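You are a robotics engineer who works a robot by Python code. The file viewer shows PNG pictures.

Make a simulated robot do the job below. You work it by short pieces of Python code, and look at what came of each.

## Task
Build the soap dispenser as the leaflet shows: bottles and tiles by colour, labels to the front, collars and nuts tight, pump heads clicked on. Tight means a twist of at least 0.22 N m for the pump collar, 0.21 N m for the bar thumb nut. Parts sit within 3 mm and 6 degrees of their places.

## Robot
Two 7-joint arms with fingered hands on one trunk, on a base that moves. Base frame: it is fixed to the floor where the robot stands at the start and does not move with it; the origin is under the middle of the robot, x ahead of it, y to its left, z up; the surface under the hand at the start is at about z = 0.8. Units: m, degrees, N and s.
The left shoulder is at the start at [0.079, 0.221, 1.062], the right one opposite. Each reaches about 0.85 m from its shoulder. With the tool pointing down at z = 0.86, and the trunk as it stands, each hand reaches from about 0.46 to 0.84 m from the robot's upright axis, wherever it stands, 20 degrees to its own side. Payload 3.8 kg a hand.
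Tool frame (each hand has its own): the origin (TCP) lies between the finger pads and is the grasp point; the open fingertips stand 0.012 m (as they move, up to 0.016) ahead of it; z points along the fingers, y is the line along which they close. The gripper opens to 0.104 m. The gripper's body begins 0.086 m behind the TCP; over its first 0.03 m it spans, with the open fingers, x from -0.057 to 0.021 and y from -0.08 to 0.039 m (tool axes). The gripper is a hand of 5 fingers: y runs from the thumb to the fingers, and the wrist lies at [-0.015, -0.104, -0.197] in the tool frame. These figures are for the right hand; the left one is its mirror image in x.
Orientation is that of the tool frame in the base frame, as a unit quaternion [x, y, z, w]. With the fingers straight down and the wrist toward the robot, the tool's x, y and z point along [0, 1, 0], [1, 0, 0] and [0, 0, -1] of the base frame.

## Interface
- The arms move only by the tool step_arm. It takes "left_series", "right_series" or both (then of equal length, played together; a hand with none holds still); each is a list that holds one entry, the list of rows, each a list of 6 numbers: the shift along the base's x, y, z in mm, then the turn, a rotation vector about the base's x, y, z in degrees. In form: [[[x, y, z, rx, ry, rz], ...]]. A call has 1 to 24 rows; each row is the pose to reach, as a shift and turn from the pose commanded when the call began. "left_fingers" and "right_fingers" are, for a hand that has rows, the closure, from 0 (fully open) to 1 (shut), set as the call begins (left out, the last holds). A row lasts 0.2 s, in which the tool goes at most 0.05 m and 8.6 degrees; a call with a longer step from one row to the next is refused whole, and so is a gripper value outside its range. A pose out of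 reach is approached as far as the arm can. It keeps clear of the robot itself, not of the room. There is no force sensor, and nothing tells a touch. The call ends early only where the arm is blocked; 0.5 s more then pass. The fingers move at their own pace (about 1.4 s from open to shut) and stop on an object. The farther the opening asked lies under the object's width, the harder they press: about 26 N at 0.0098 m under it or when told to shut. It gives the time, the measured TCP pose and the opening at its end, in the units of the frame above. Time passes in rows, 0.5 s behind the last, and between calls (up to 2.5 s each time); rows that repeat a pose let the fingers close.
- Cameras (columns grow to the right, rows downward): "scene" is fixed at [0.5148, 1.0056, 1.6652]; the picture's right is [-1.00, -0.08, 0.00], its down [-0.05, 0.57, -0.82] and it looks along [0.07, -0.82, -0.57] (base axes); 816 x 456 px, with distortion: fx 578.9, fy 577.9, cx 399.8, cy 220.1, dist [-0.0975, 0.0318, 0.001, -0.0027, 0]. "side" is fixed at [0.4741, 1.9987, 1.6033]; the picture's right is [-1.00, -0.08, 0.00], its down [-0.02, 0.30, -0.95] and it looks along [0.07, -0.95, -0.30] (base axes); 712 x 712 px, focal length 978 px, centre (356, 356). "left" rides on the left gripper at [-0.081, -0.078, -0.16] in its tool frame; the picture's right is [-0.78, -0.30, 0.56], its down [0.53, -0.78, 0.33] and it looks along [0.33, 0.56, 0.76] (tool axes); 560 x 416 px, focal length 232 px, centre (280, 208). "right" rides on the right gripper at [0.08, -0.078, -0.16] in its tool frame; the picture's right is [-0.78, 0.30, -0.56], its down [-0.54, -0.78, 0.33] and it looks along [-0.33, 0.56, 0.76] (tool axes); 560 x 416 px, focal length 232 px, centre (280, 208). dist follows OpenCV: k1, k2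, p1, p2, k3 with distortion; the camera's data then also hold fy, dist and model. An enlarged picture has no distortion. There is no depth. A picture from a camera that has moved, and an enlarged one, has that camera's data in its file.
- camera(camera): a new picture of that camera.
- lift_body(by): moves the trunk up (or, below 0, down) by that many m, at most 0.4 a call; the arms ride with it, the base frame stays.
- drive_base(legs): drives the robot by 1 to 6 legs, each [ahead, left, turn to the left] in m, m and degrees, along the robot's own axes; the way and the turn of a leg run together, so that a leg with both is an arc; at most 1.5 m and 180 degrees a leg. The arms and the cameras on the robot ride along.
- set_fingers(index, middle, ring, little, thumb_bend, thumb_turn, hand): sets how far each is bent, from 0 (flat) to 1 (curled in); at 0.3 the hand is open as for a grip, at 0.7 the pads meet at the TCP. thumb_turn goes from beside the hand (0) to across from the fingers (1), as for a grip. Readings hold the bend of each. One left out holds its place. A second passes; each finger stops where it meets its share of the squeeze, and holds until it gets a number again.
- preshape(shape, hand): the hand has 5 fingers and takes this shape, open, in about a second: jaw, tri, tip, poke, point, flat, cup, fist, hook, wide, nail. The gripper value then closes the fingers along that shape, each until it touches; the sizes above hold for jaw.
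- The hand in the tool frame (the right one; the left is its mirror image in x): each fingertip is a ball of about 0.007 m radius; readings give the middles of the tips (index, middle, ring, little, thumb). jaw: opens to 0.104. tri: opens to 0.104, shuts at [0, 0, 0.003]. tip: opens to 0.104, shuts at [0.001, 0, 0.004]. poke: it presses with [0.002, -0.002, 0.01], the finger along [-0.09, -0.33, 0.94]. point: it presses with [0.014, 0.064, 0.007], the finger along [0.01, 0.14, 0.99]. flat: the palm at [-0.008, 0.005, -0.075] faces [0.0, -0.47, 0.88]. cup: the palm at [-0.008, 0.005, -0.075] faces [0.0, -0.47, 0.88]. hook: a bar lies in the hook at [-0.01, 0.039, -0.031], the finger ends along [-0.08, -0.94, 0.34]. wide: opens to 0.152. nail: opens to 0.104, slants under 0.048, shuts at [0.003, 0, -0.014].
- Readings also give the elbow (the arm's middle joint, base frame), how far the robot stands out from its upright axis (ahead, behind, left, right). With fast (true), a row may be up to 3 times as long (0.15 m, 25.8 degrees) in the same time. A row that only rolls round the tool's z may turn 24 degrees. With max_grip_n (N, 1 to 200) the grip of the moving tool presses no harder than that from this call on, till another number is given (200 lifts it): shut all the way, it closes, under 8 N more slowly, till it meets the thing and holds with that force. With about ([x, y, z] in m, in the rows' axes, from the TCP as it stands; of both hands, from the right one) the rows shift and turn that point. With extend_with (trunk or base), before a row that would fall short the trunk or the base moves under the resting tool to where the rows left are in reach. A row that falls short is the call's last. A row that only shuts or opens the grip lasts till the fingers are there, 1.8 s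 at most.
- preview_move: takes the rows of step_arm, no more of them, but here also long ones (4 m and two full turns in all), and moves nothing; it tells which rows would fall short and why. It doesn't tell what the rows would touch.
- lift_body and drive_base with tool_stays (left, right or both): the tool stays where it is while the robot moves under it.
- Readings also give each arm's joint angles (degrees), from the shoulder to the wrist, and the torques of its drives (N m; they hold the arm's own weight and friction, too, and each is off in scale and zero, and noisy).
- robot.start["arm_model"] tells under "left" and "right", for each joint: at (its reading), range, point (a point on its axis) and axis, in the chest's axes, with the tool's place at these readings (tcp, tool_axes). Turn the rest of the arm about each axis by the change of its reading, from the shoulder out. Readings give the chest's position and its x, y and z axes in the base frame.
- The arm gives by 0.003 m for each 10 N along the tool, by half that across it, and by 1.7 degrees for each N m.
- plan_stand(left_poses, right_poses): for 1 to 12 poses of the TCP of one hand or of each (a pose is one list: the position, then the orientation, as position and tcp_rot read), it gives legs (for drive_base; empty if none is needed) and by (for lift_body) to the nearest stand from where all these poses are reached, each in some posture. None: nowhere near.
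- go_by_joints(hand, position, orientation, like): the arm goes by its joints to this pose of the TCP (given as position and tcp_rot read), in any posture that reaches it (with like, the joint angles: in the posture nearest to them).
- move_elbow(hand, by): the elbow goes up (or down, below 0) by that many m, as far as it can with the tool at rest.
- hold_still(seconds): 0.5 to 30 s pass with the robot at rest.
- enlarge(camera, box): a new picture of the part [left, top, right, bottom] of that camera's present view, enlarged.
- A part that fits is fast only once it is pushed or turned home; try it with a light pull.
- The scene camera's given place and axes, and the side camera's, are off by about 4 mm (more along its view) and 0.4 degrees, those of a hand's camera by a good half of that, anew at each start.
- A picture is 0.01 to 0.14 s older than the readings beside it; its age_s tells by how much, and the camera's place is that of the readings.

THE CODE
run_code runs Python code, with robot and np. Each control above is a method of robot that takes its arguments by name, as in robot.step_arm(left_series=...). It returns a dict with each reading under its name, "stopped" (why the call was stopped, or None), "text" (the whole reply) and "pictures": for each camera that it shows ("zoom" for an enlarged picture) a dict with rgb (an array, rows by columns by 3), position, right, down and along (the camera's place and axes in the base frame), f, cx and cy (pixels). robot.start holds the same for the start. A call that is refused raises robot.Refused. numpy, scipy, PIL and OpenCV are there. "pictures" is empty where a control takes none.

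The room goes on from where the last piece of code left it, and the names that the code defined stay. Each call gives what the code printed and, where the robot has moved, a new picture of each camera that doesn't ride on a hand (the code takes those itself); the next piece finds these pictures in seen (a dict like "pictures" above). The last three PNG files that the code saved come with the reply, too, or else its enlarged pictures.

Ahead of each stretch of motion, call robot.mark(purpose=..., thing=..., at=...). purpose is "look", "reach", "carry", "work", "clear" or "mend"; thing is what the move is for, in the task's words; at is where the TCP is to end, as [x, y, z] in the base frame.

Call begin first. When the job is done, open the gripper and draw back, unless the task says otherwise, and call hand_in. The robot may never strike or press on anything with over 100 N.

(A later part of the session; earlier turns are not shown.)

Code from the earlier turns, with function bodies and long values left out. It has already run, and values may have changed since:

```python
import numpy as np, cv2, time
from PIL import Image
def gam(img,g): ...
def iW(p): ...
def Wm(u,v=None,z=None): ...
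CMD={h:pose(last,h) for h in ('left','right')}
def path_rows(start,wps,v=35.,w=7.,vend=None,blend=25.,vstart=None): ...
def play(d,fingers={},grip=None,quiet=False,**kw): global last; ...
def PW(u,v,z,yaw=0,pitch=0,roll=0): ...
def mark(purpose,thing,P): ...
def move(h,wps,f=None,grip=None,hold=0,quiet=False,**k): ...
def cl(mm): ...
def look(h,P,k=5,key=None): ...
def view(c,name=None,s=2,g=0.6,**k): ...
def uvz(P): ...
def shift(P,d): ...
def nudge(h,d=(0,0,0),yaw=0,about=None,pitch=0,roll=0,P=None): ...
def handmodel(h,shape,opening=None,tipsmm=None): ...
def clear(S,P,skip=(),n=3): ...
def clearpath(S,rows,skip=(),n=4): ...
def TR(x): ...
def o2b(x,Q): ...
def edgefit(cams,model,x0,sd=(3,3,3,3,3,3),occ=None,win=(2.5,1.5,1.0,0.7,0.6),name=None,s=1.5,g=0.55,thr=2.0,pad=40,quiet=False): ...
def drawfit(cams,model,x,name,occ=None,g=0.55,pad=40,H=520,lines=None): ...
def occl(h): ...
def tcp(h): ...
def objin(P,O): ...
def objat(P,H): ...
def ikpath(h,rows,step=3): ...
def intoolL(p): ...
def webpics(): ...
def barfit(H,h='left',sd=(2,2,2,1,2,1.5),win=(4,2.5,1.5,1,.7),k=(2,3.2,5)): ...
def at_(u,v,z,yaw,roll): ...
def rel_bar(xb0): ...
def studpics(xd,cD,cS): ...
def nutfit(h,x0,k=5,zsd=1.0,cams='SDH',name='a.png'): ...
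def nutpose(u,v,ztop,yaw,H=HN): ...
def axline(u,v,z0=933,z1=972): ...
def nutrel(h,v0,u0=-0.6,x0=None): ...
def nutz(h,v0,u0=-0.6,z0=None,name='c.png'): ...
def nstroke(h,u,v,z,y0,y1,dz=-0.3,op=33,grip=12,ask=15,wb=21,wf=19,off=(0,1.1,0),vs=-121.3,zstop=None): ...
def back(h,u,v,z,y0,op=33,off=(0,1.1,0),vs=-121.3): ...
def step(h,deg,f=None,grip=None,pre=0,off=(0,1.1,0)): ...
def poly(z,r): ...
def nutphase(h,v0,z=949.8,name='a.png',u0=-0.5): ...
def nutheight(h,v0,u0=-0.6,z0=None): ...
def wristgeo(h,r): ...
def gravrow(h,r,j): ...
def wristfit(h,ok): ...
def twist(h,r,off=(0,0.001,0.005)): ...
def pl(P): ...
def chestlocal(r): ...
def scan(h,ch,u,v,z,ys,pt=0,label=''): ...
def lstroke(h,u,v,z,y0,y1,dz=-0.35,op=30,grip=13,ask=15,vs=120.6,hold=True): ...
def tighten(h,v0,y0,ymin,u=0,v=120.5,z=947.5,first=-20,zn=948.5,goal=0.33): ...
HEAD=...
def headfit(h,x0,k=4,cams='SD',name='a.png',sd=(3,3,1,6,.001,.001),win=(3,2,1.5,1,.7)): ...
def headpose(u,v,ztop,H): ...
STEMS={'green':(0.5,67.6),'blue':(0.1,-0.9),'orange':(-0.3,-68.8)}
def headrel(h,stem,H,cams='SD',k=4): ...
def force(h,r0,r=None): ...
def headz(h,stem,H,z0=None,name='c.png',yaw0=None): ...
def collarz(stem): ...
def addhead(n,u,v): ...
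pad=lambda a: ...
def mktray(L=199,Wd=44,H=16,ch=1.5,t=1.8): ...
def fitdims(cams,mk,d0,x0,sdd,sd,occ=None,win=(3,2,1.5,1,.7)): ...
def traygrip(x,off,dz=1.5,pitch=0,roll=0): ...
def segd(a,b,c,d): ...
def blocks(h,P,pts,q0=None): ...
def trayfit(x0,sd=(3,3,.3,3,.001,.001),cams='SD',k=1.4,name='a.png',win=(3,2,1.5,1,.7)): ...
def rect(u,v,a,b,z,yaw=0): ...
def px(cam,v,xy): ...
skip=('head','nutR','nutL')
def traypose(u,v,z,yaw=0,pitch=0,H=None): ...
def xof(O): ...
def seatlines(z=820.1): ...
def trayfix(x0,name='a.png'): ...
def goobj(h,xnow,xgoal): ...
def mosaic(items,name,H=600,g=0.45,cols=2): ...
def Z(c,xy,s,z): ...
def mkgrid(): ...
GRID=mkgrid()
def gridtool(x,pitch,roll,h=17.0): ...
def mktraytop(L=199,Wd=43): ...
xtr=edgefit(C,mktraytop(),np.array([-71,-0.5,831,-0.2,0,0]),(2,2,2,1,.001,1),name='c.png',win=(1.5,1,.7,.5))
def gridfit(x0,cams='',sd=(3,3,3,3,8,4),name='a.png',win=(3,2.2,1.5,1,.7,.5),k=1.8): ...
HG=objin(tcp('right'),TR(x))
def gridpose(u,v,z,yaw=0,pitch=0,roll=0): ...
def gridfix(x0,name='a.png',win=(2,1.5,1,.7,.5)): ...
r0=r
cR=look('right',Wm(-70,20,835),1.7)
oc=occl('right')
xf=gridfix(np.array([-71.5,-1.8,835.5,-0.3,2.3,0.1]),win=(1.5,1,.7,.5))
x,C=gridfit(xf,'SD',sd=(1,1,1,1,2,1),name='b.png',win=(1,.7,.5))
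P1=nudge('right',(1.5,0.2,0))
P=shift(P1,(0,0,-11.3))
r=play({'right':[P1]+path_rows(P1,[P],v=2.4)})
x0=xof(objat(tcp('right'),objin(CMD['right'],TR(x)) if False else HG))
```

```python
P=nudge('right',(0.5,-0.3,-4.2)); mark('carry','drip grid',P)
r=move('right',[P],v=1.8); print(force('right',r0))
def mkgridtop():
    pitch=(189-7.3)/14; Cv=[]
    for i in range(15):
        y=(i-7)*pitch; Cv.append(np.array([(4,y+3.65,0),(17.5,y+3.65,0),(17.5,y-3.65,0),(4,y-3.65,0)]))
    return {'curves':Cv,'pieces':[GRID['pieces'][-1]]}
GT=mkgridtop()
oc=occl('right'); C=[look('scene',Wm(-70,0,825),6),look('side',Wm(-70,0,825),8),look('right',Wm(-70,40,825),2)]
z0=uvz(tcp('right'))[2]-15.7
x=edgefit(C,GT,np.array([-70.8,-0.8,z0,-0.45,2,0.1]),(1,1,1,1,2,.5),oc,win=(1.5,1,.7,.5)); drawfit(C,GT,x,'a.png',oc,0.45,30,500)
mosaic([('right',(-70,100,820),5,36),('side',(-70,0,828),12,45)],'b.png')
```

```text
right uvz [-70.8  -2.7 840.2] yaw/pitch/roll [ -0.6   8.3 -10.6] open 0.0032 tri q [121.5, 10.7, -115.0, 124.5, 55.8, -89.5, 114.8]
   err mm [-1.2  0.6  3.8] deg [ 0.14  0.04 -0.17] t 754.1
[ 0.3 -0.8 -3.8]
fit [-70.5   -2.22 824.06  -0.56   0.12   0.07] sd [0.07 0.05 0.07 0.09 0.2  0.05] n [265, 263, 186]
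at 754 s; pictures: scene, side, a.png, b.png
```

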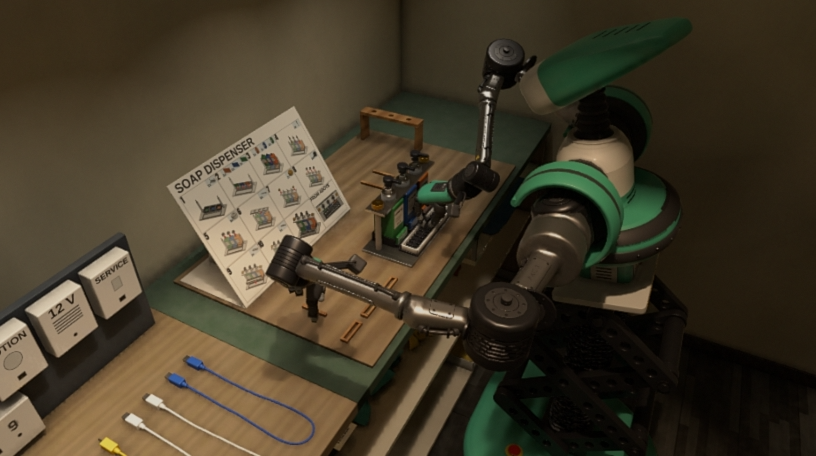

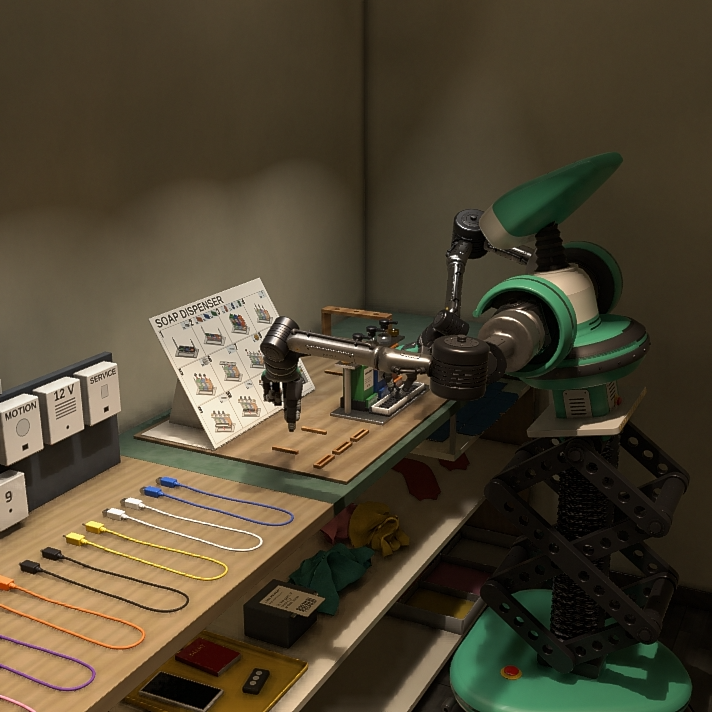

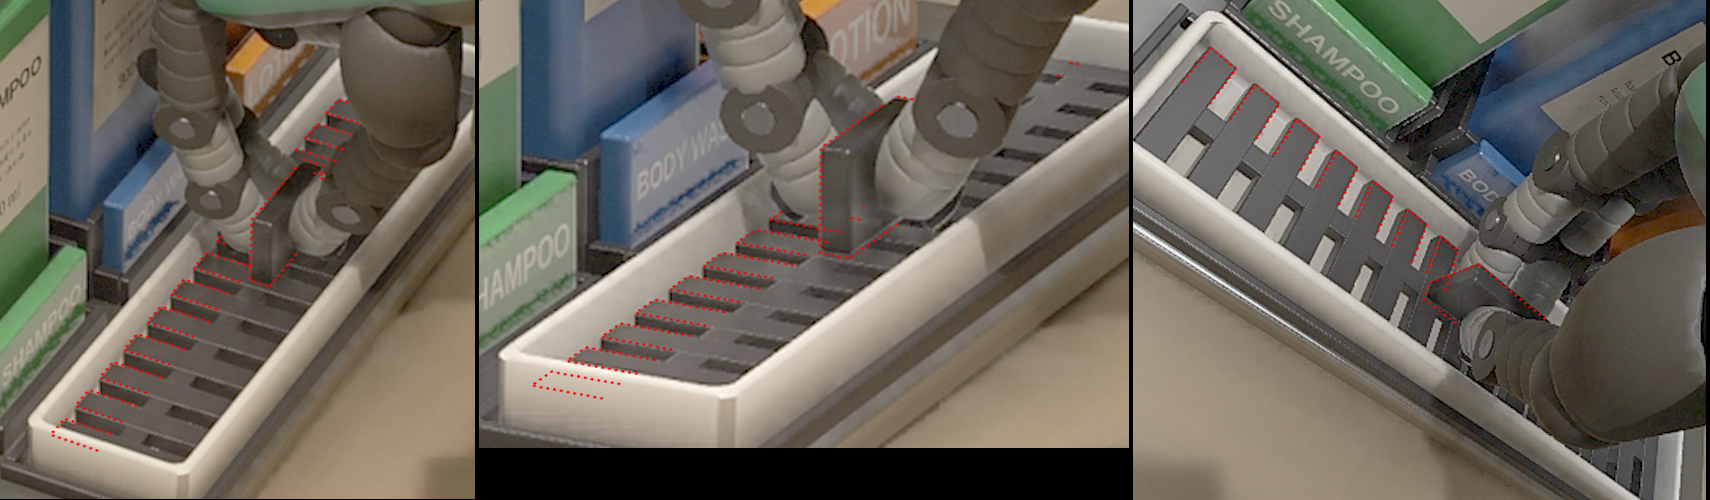

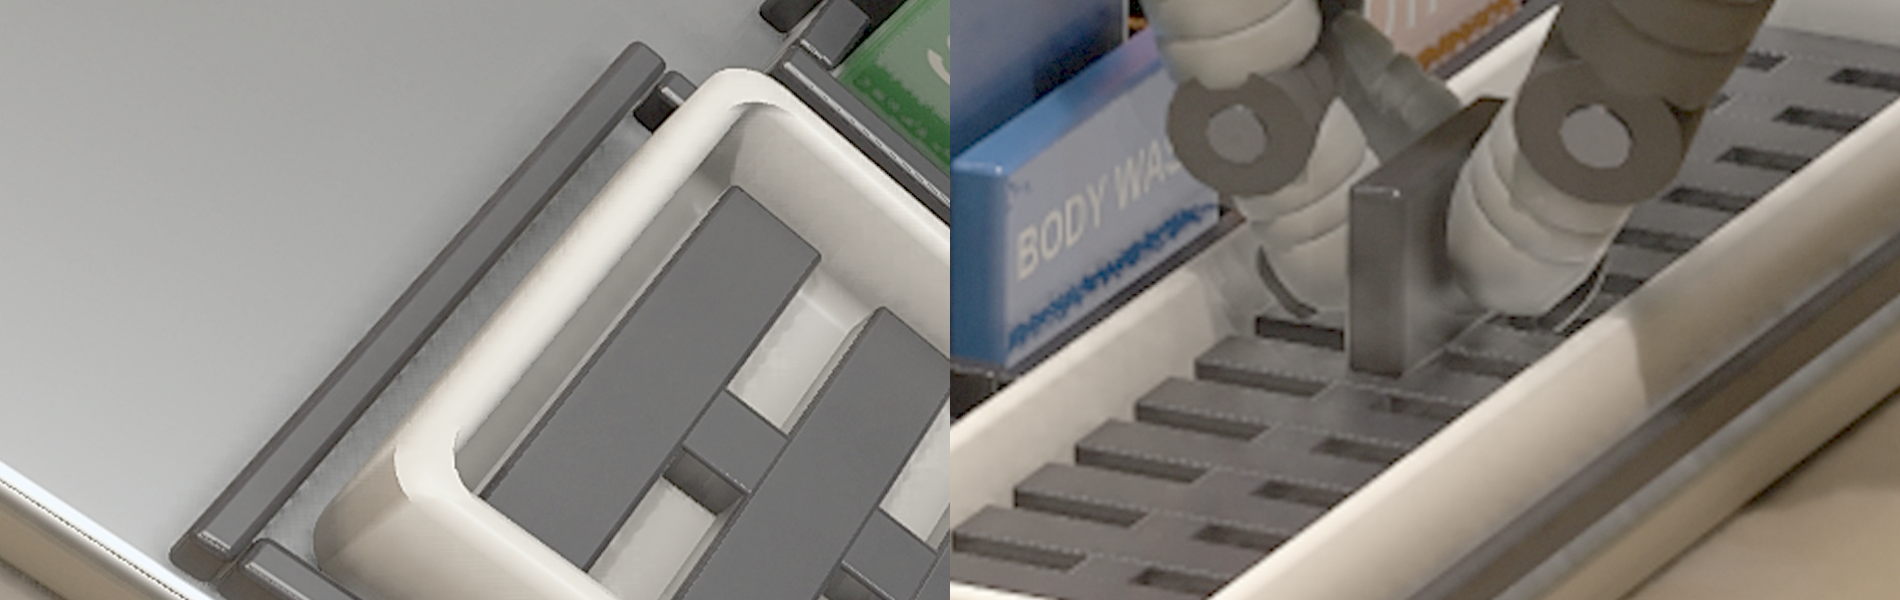

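```python
P=nudge('right',(0,2.2,0.5)); mark('carry','drip grid',P)
r=move('right',[P],v=1.2); print(force('right',r0))
oc=occl('right'); C=[look('scene',Wm(-70,0,825),6),look('side',Wm(-70,0,825),8),look('right',Wm(-70,40,825),2)]
x=edgefit(C,GT,x+[0,1.5,0,0,0,0],(1,1.5,.5,1,2,.5),oc,win=(1.5,1,.7,.5)); drawfit(C,GT,x,'a.png',oc,0.45,30,500)
mosaic([('right',(-70,100,820),5,36),('side',(-70,0,828),12,45)],'b.png')
```

```text
right uvz [-71.   -2.1 840.2] yaw/pitch/roll [ -0.7   8.4 -10.7] open 0.0032 tri q [121.4, 10.4, -114.9, 124.3, 55.8, -89.8, 115.0]
   err mm [-1.5 -1.1  3.3] deg [-0.02  0.   -0.18] t 755.0
[-1.8  0.6 -3.3]
fit [-70.84  -1.65 824.07  -0.48   0.11   0.12] sd [0.07 0.08 0.07 0.08 0.2  0.05] n [269, 254, 136]
at 755 s; pictures: scene, side, a.png, b.png
```

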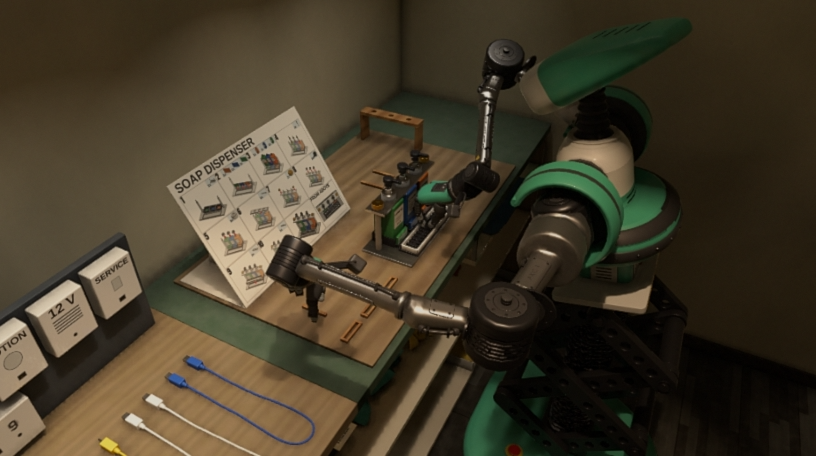

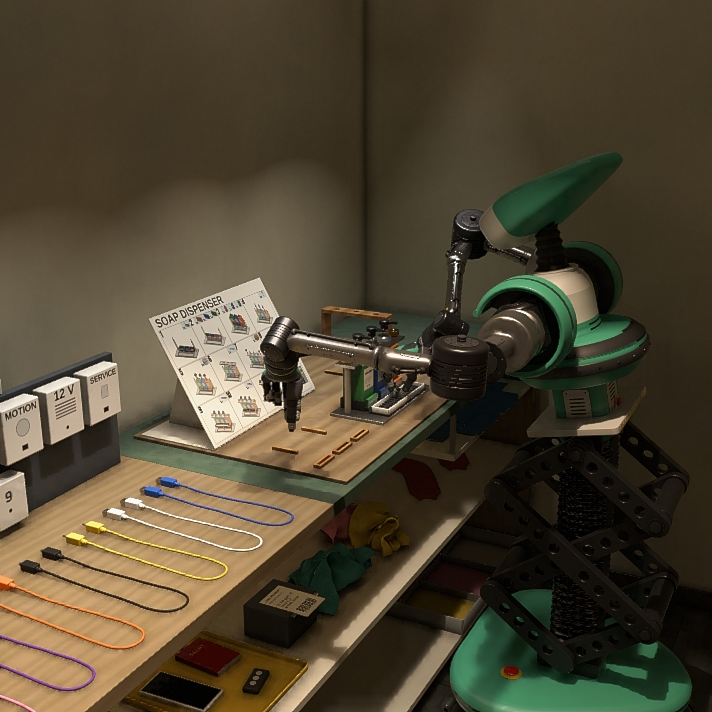

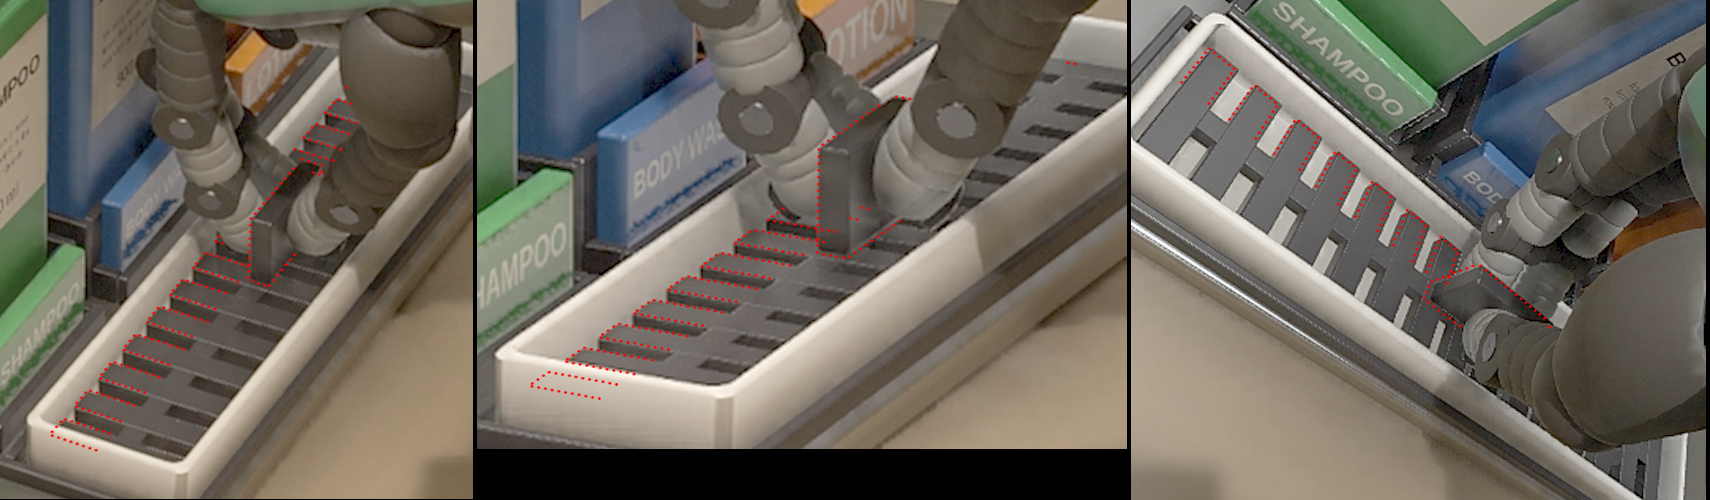

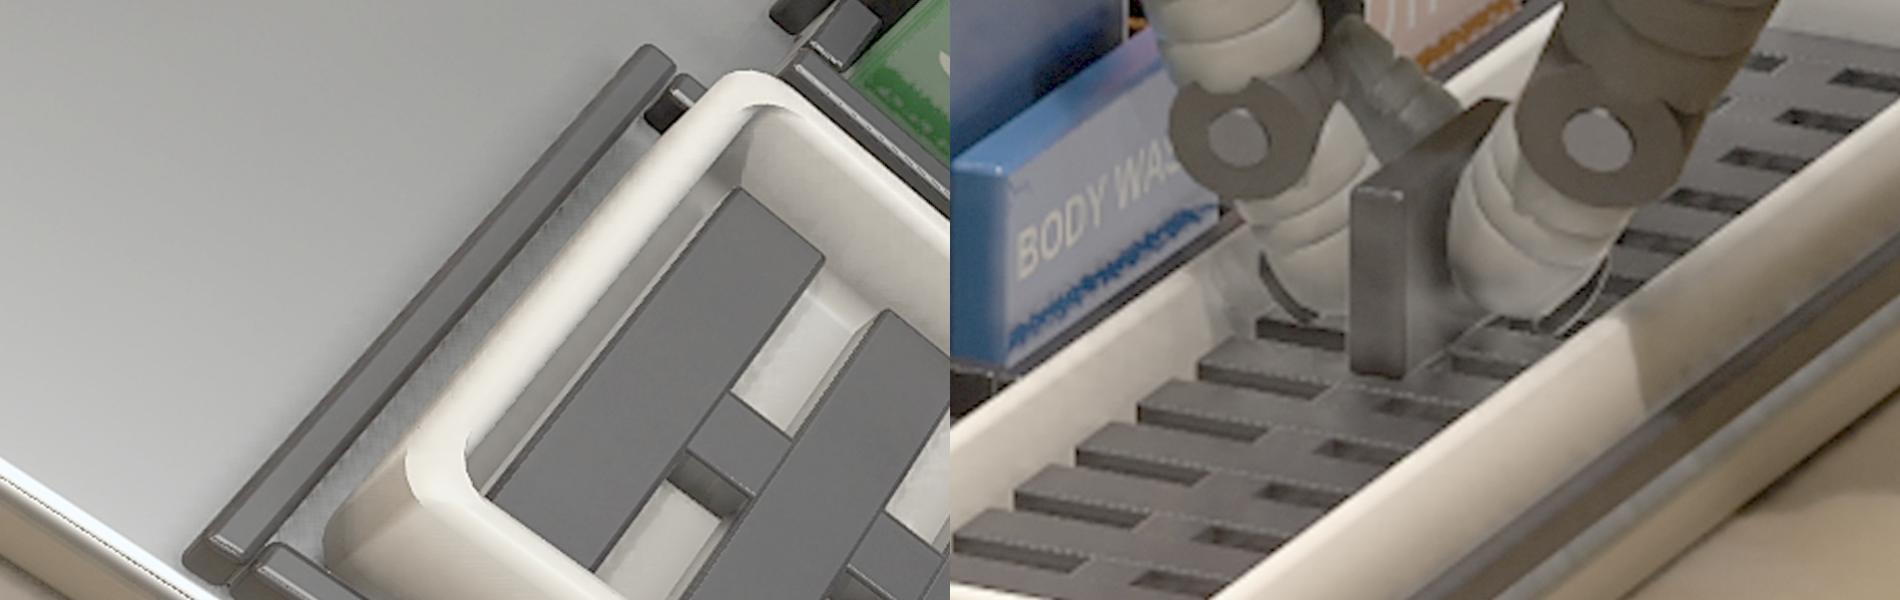

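```python
P=nudge('right',(0.2,1.5,0.6)); mark('carry','drip grid',P)
r=move('right',[P],v=1.5); print(force('right',r0))
oc=occl('right'); C=[look('scene',Wm(-70,0,825),6),look('side',Wm(-70,0,825),8),look('right',Wm(-70,40,825),2)]
x=edgefit(C,GT,x+[0,1,0,0,0,0],(1,1.5,.5,1,2,.5),oc,win=(1.5,1,.7,.5)); drawfit(C,GT,x,'a.png',oc,0.45,30,500)
mosaic([('right',(-70,100,820),5,36),('side',(-70,0,828),12,45)],'b.png')
P0=nudge('right',(-0.6,-0.8,1.5)); A1=shift(P0,(0,0,7)); A2=shift(P0,(-2,0,22))
wps=[PW(-100,-5,915,-3,5,-7),PW(-100,-50,1010,-14,-3,-2),PW(-65,-190,1030,-20,-5,0),PW(-25,-290,1010,-12,0,0)]
Rr=path_rows(A2,wps,v=36,blend=35,vstart=18)
print(len(Rr),clearpath(handmodel('right','tri',12),Rr,skip,3),clear(handmodel('right','tri',104),Rr[-1],skip,3)); ikpath('right',Rr,1)
print([(i,clear(handmodel('right','tri',104),p,skip,1)[0][:2]) for i,p in enumerate(Rr)])
```

```text
right uvz [-70.6  -0.6 838.8] yaw/pitch/roll [ -0.6   8.3 -10.7] open 0.0032 tri q [121.3, 10.2, -114.7, 124.0, 55.9, -89.8, 114.8]
   err mm [-1.2 -1.1  1.3] deg [ 0.04  0.1  -0.18] t 755.9
[ 0.8  0.5 -5. ]
fit [-70.35   0.03 824.02  -0.46   0.24  -0.02] sd [0.07 0.07 0.07 0.08 0.2  0.05] n [263, 254, 143]
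13 [(15.9, 'b_blue', (-8, 37, -30), 0), (18.6, 'bar', (-8, 36, -38), 0), (18.6, 'h_bluen', (-8, 35, -78), 0)] [(140.7, 'rack', (-8, 58, 5)), (141.4, 'rack1', (-8, 58, 5)), (161.7, 'bar', (0, -59, 5))]
ik margin/elbow z 17/1192 15/1214 14/1228 15/1236 16/1238 14/1228 13/1212 12/1194 12/1174 12/1151 12/1130 13/1117 13/1110 13/1108 [112.  79. -76. 131.  74. -90.  62.]
[(0, (-11.4, 'b_blue')), (1, (3.0, 'bar')), (2, (11.1, 'bar')), (3, (5.8, 'h_orangen')), (4, (8.0, 'h_orangen')), (5, (23.9, 'h_orangen')), (6, (51.3, 'h_orange')), (7, (66.4, 'nR')), (8, (87.4, 'nR')), (9, (109.3, 'nR')), (10, (132.6, 'nR')), (11, (150.5, 'rack')), (12, (140.7, 'rack'))]
at 756 s; pictures: scene, side, a.png, b.png
```

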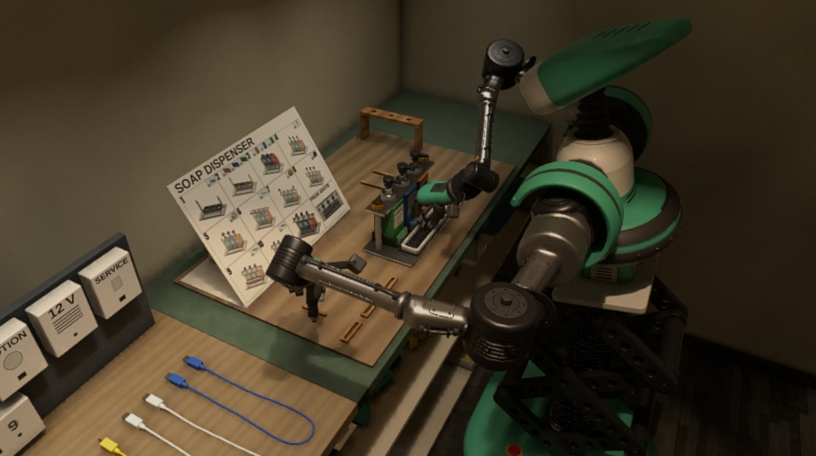

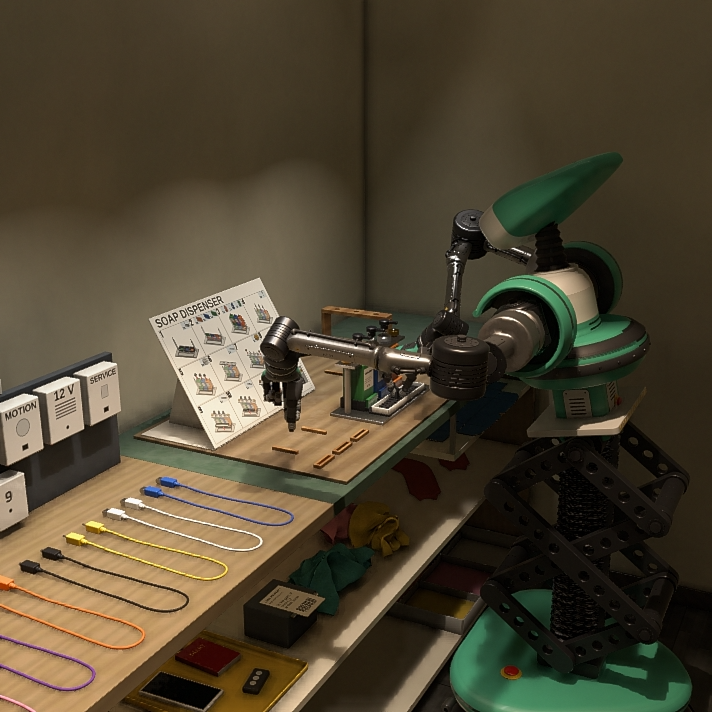

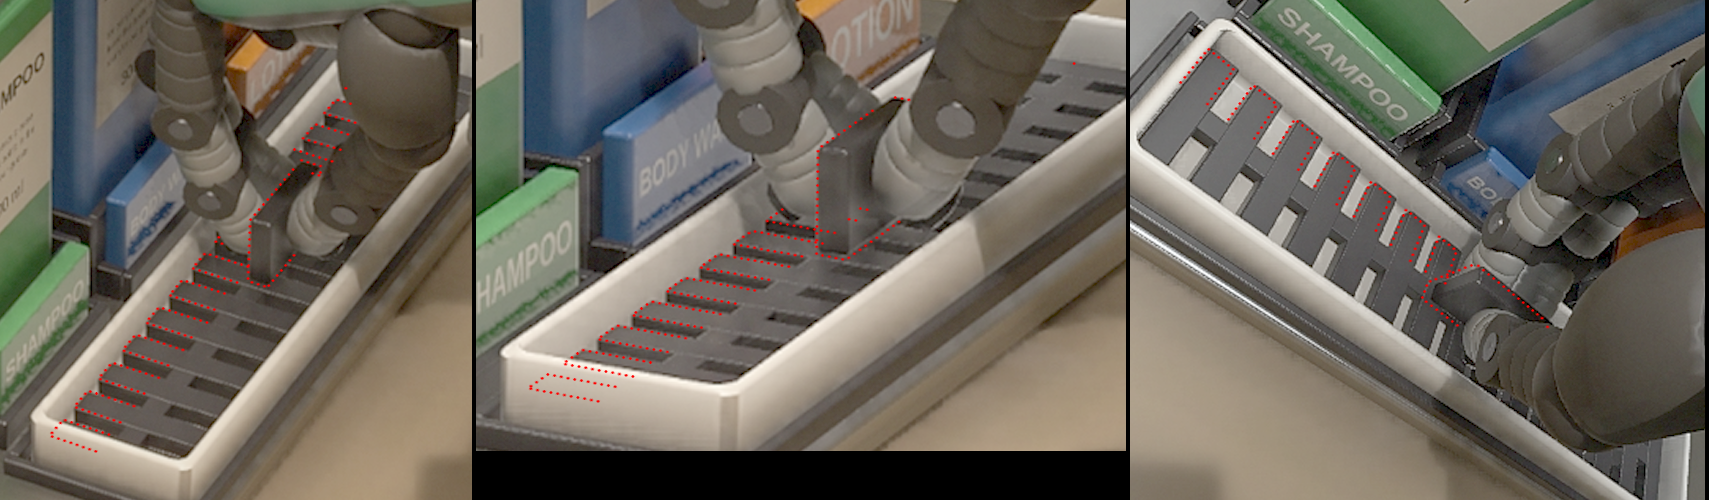

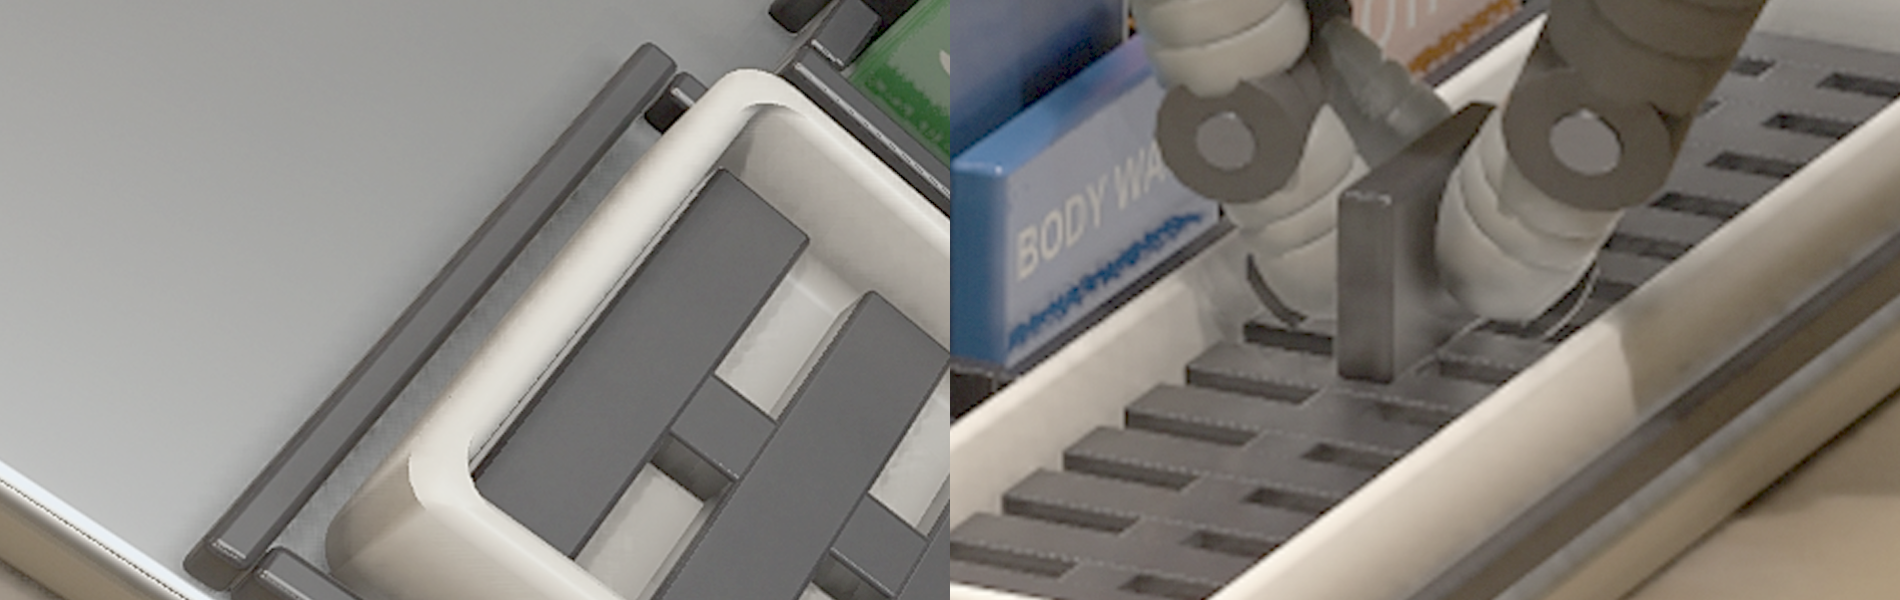

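```python
P0=nudge('right',(0,-0.6,1.2)); A1=shift(P0,(0,0,7)); A2=shift(P0,(-2,0,22))
Rr=path_rows(A2,wps,v=36,blend=35,vstart=18)
mark('clear','drip grid',wps[-1])
r=play({'right':[P0]*3+[A1,A2]+Rr[:6]},{'right':cl(9.5)},quiet=True)
print(r['stopped'],uvz(tcp('right')))
if not r['stopped']: r=play({'right':Rr[6:],'left':[CMD['left']]},{'right':0.0,'left':0.0})
cS=look('scene',Wm(-30,0,890),3.2); cD=look('side',Wm(-30,0,890),5)
view(cS,'a.png',s=2.3,g=0.5); view(cD,'b.png',s=2,g=0.5)
```

```text
None [ -92.11  -85.21 1018.97  -15.43   -3.4    -1.44]
right uvz [ -25.5 -288.2 1012.2] yaw/pitch/roll [-12.   -0.1  -0.2] open 0.0963 tri q [127.9, 78.5, -92.7, 130.5, 75.4, -87.5, 62.8]
left uvz [-39.5 432.  912.4] yaw/pitch/roll [-60.1  -0.   -0.1] open 0.0964 tri q [83.7, 93.3, -68.8, 92.2, 124.3, -75.5, -64.5]
   err mm [-0.5  1.8  2.2] deg [-0.18  0.15  0.01] t 760.7
   err mm [0.5 2.  2.4] deg [-0.05  0.1  -0.05] t 760.7
at 761 s; pictures: scene, side, a.png, b.png
```

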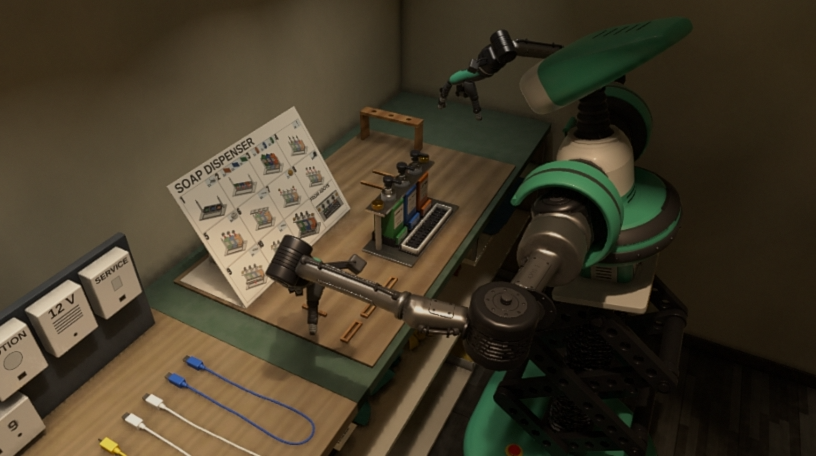

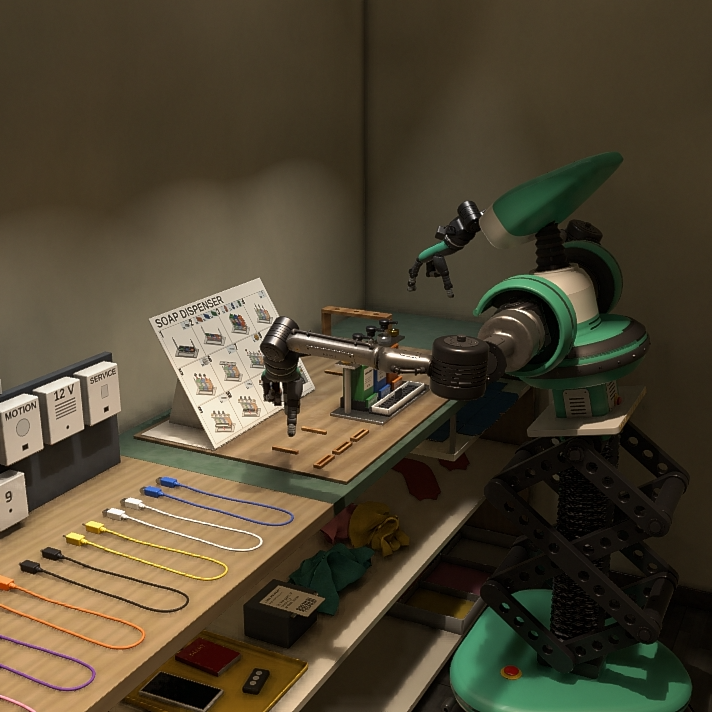

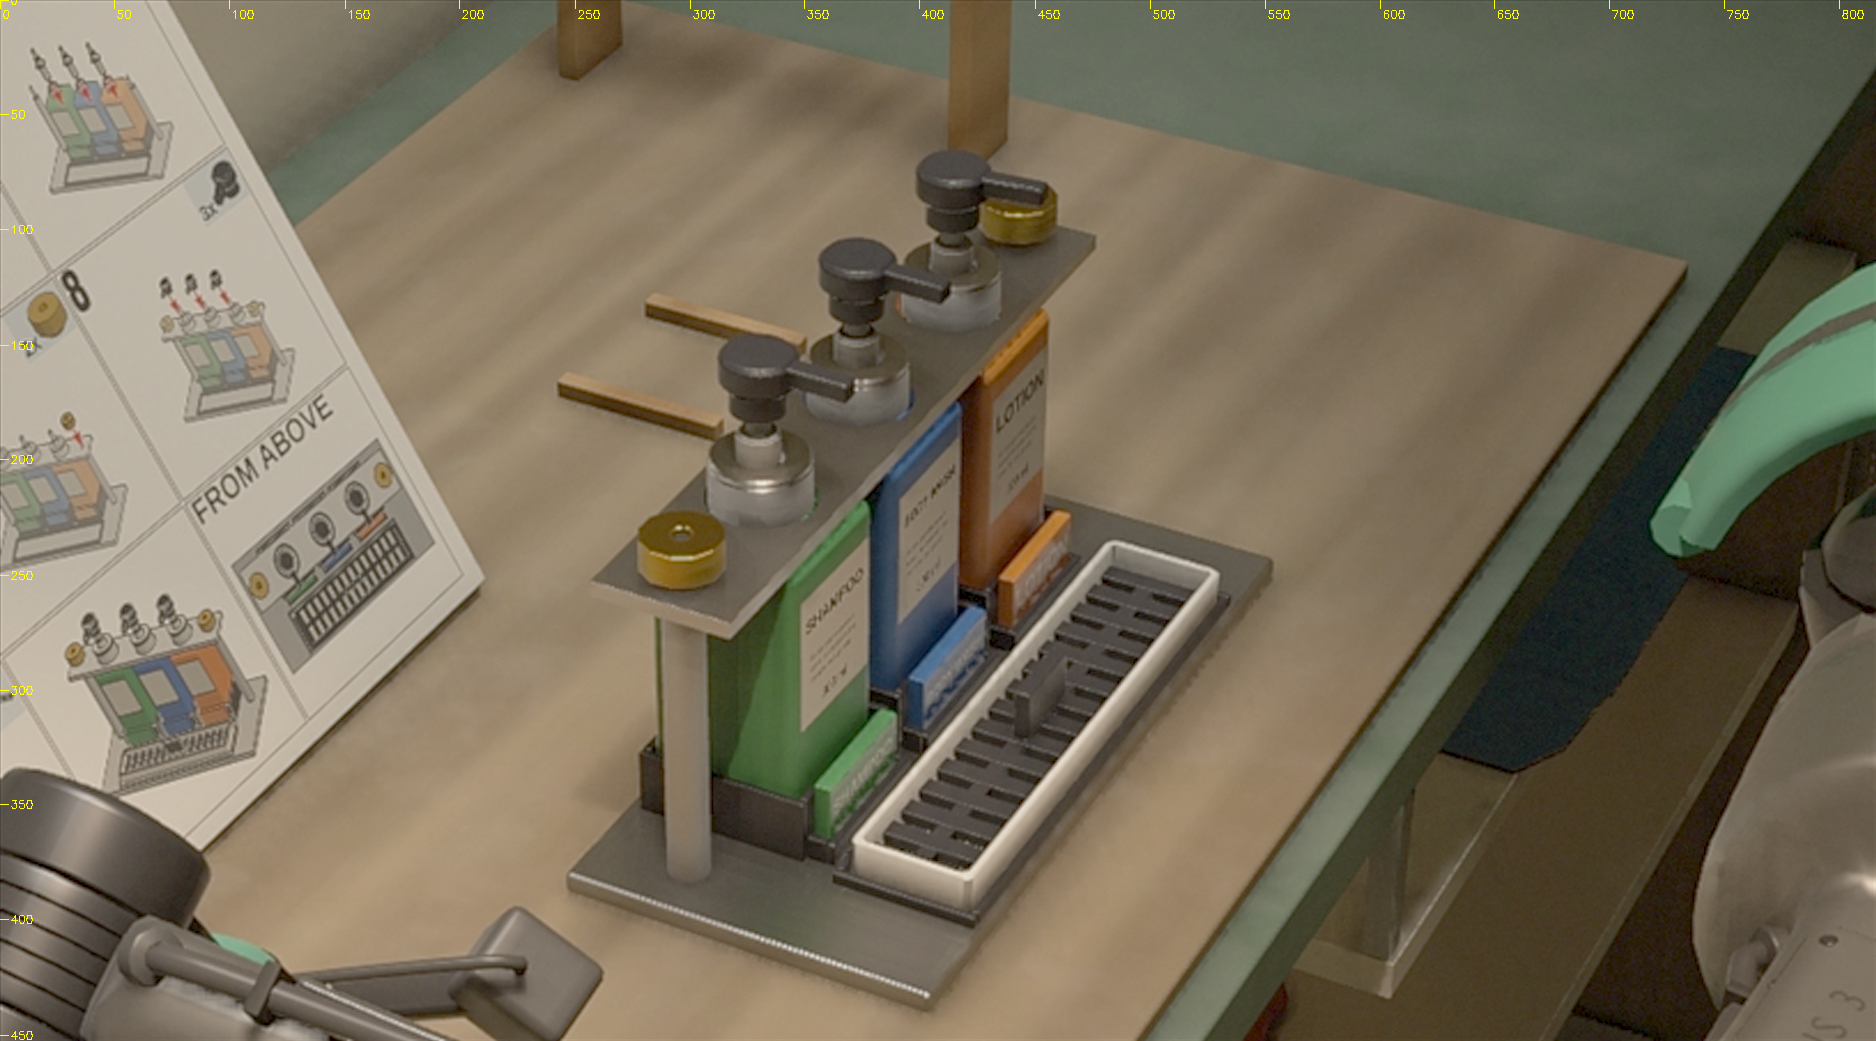

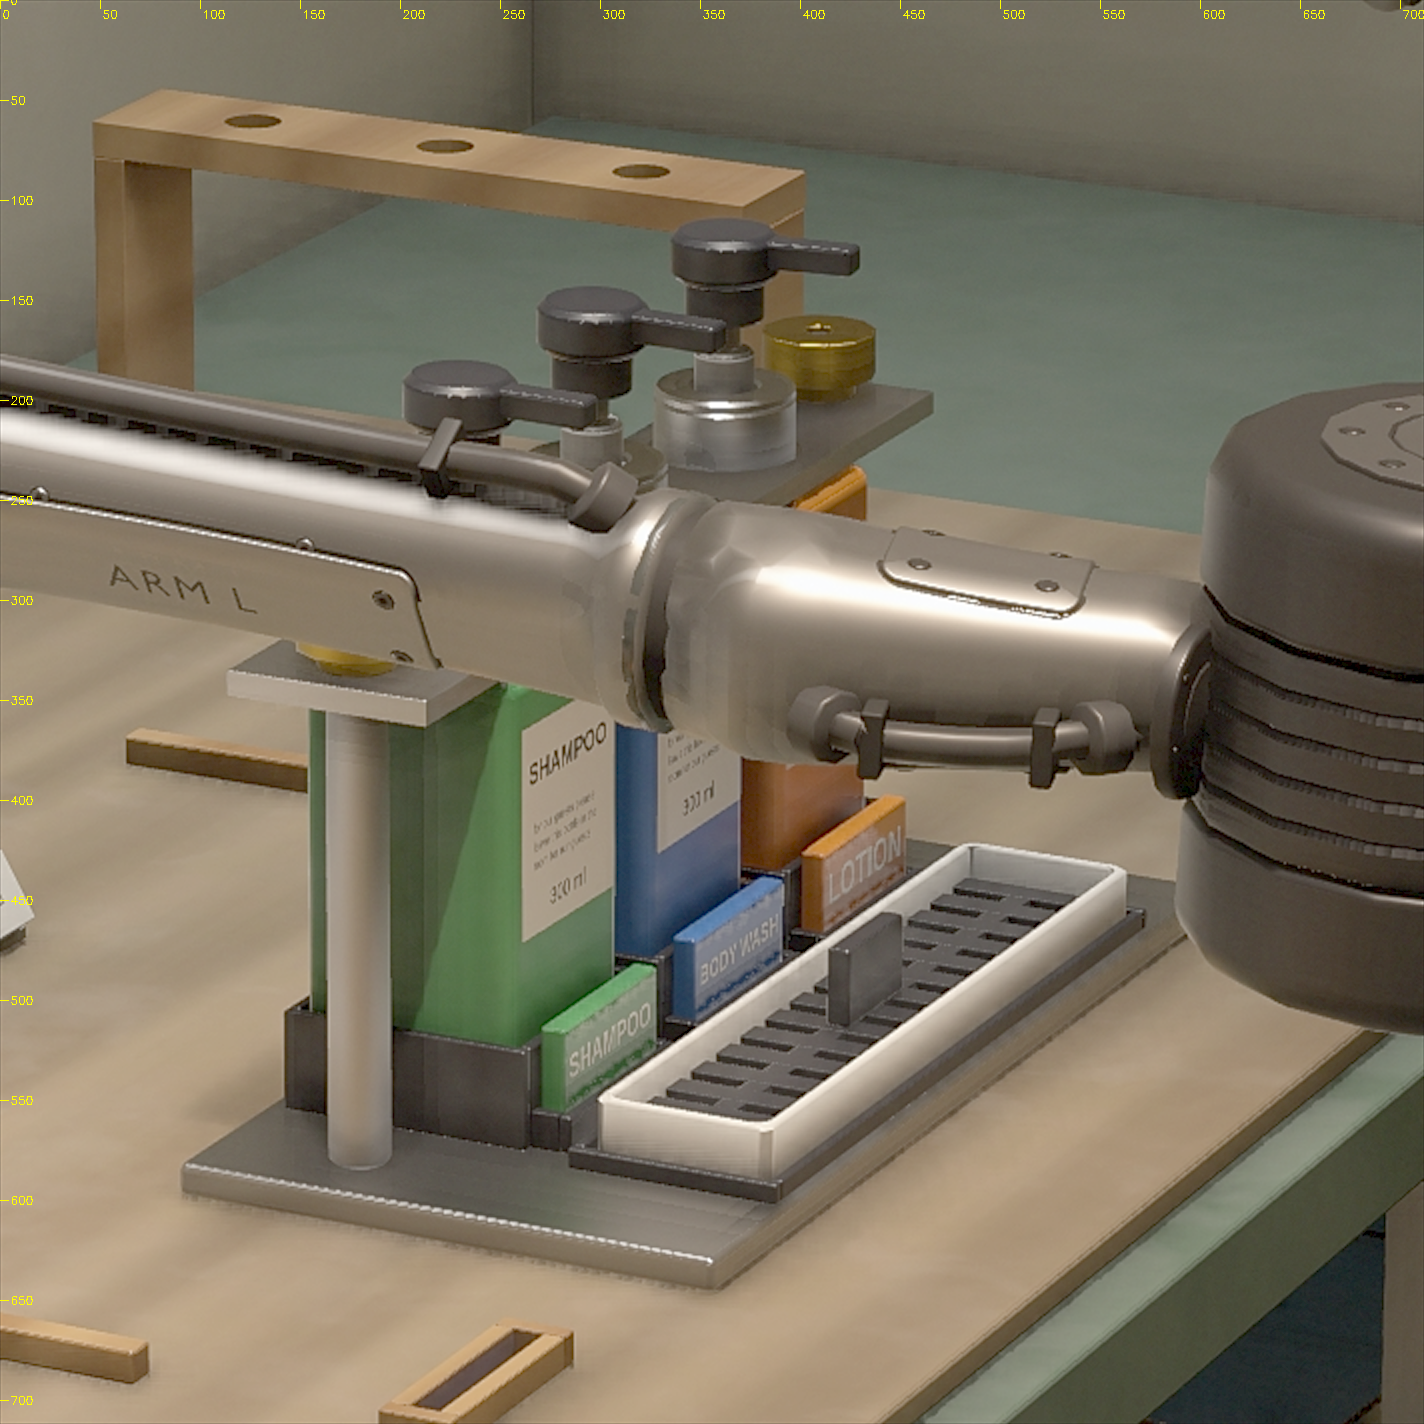

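```python
ims=[]
for n,(u,v) in STEMS.items():
    C=[look('scene',Wm(u,v,975),8)]+([look('side',Wm(u,v,975),12)] if n!='green' else [look('left',Wm(u,v,975),6)])
    print(n,end=' '); xh=edgefit(C,HEAD,np.array([u,v,985,-181,0,0]),(1,1,1.5,5,1,1),win=(2,1.5,1,.7,.5)); drawfit(C,HEAD,xh,'t.png',None,0.5,40,330); im=np.array(Image.open('t.png')); ims.append(np.pad(im,((0,0),(0,max(0,900-im.shape[1])),(0,0)))[:,:900])
import os; os.remove('t.png'); Image.fromarray(np.vstack(ims)).save('a.png')
C=[look('scene',Wm(-70,0,825),6),look('side',Wm(-70,0,825),8)]
print('tray',end=' '); edgefit(C,mktraytop(),xtr,(2,2,2,1,.001,1),win=(1.5,1,.7,.5))
print('grid',end=' '); edgefit(C,GT,x,(1,1.5,1,1,2,.5),win=(1.5,1,.7,.5))
now=robot.camera(camera='scene')['pictures']['scene']['rgb']; st=robot.start['pictures']['scene']['rgb']
Image.fromarray(np.vstack([cv2.resize(gam(np.array(i),0.6),None,fx=1.8,fy=1.8,interpolation=cv2.INTER_CUBIC) for i in (st,now)])).save('b.png')
view(look('scene',Wm(225,213,942),2.6),'c.png',s=2.3,g=0.6,step=0)
```

```text
green fit [   0.73   67.98  986.18 -181.51   -1.59   -0.18] sd [0.43 0.79 0.55 0.49 0.28 0.38] n [167, 0]
blue fit [   0.91    0.26  986.18 -182.78   -1.4     0.98] sd [0.11 0.21 0.1  0.4  0.19 0.28] n [167, 153]
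orange fit [  -0.16  -68.07  986.04 -176.72   -0.16    0.48] sd [0.11 0.22 0.1  0.49 0.2  0.28] n [159, 153]
tray fit [-70.71  -1.57 831.35  -0.33   0.     0.09] sd [0.09 0.22 0.1  0.05 0.   0.05] n [141, 148]
grid fit [-69.68   0.7  824.42  -0.5    0.27  -0.13] sd [0.06 0.11 0.07 0.05 0.16 0.03] n [396, 418]
at 768 s; pictures: a.png, b.png, c.png
```

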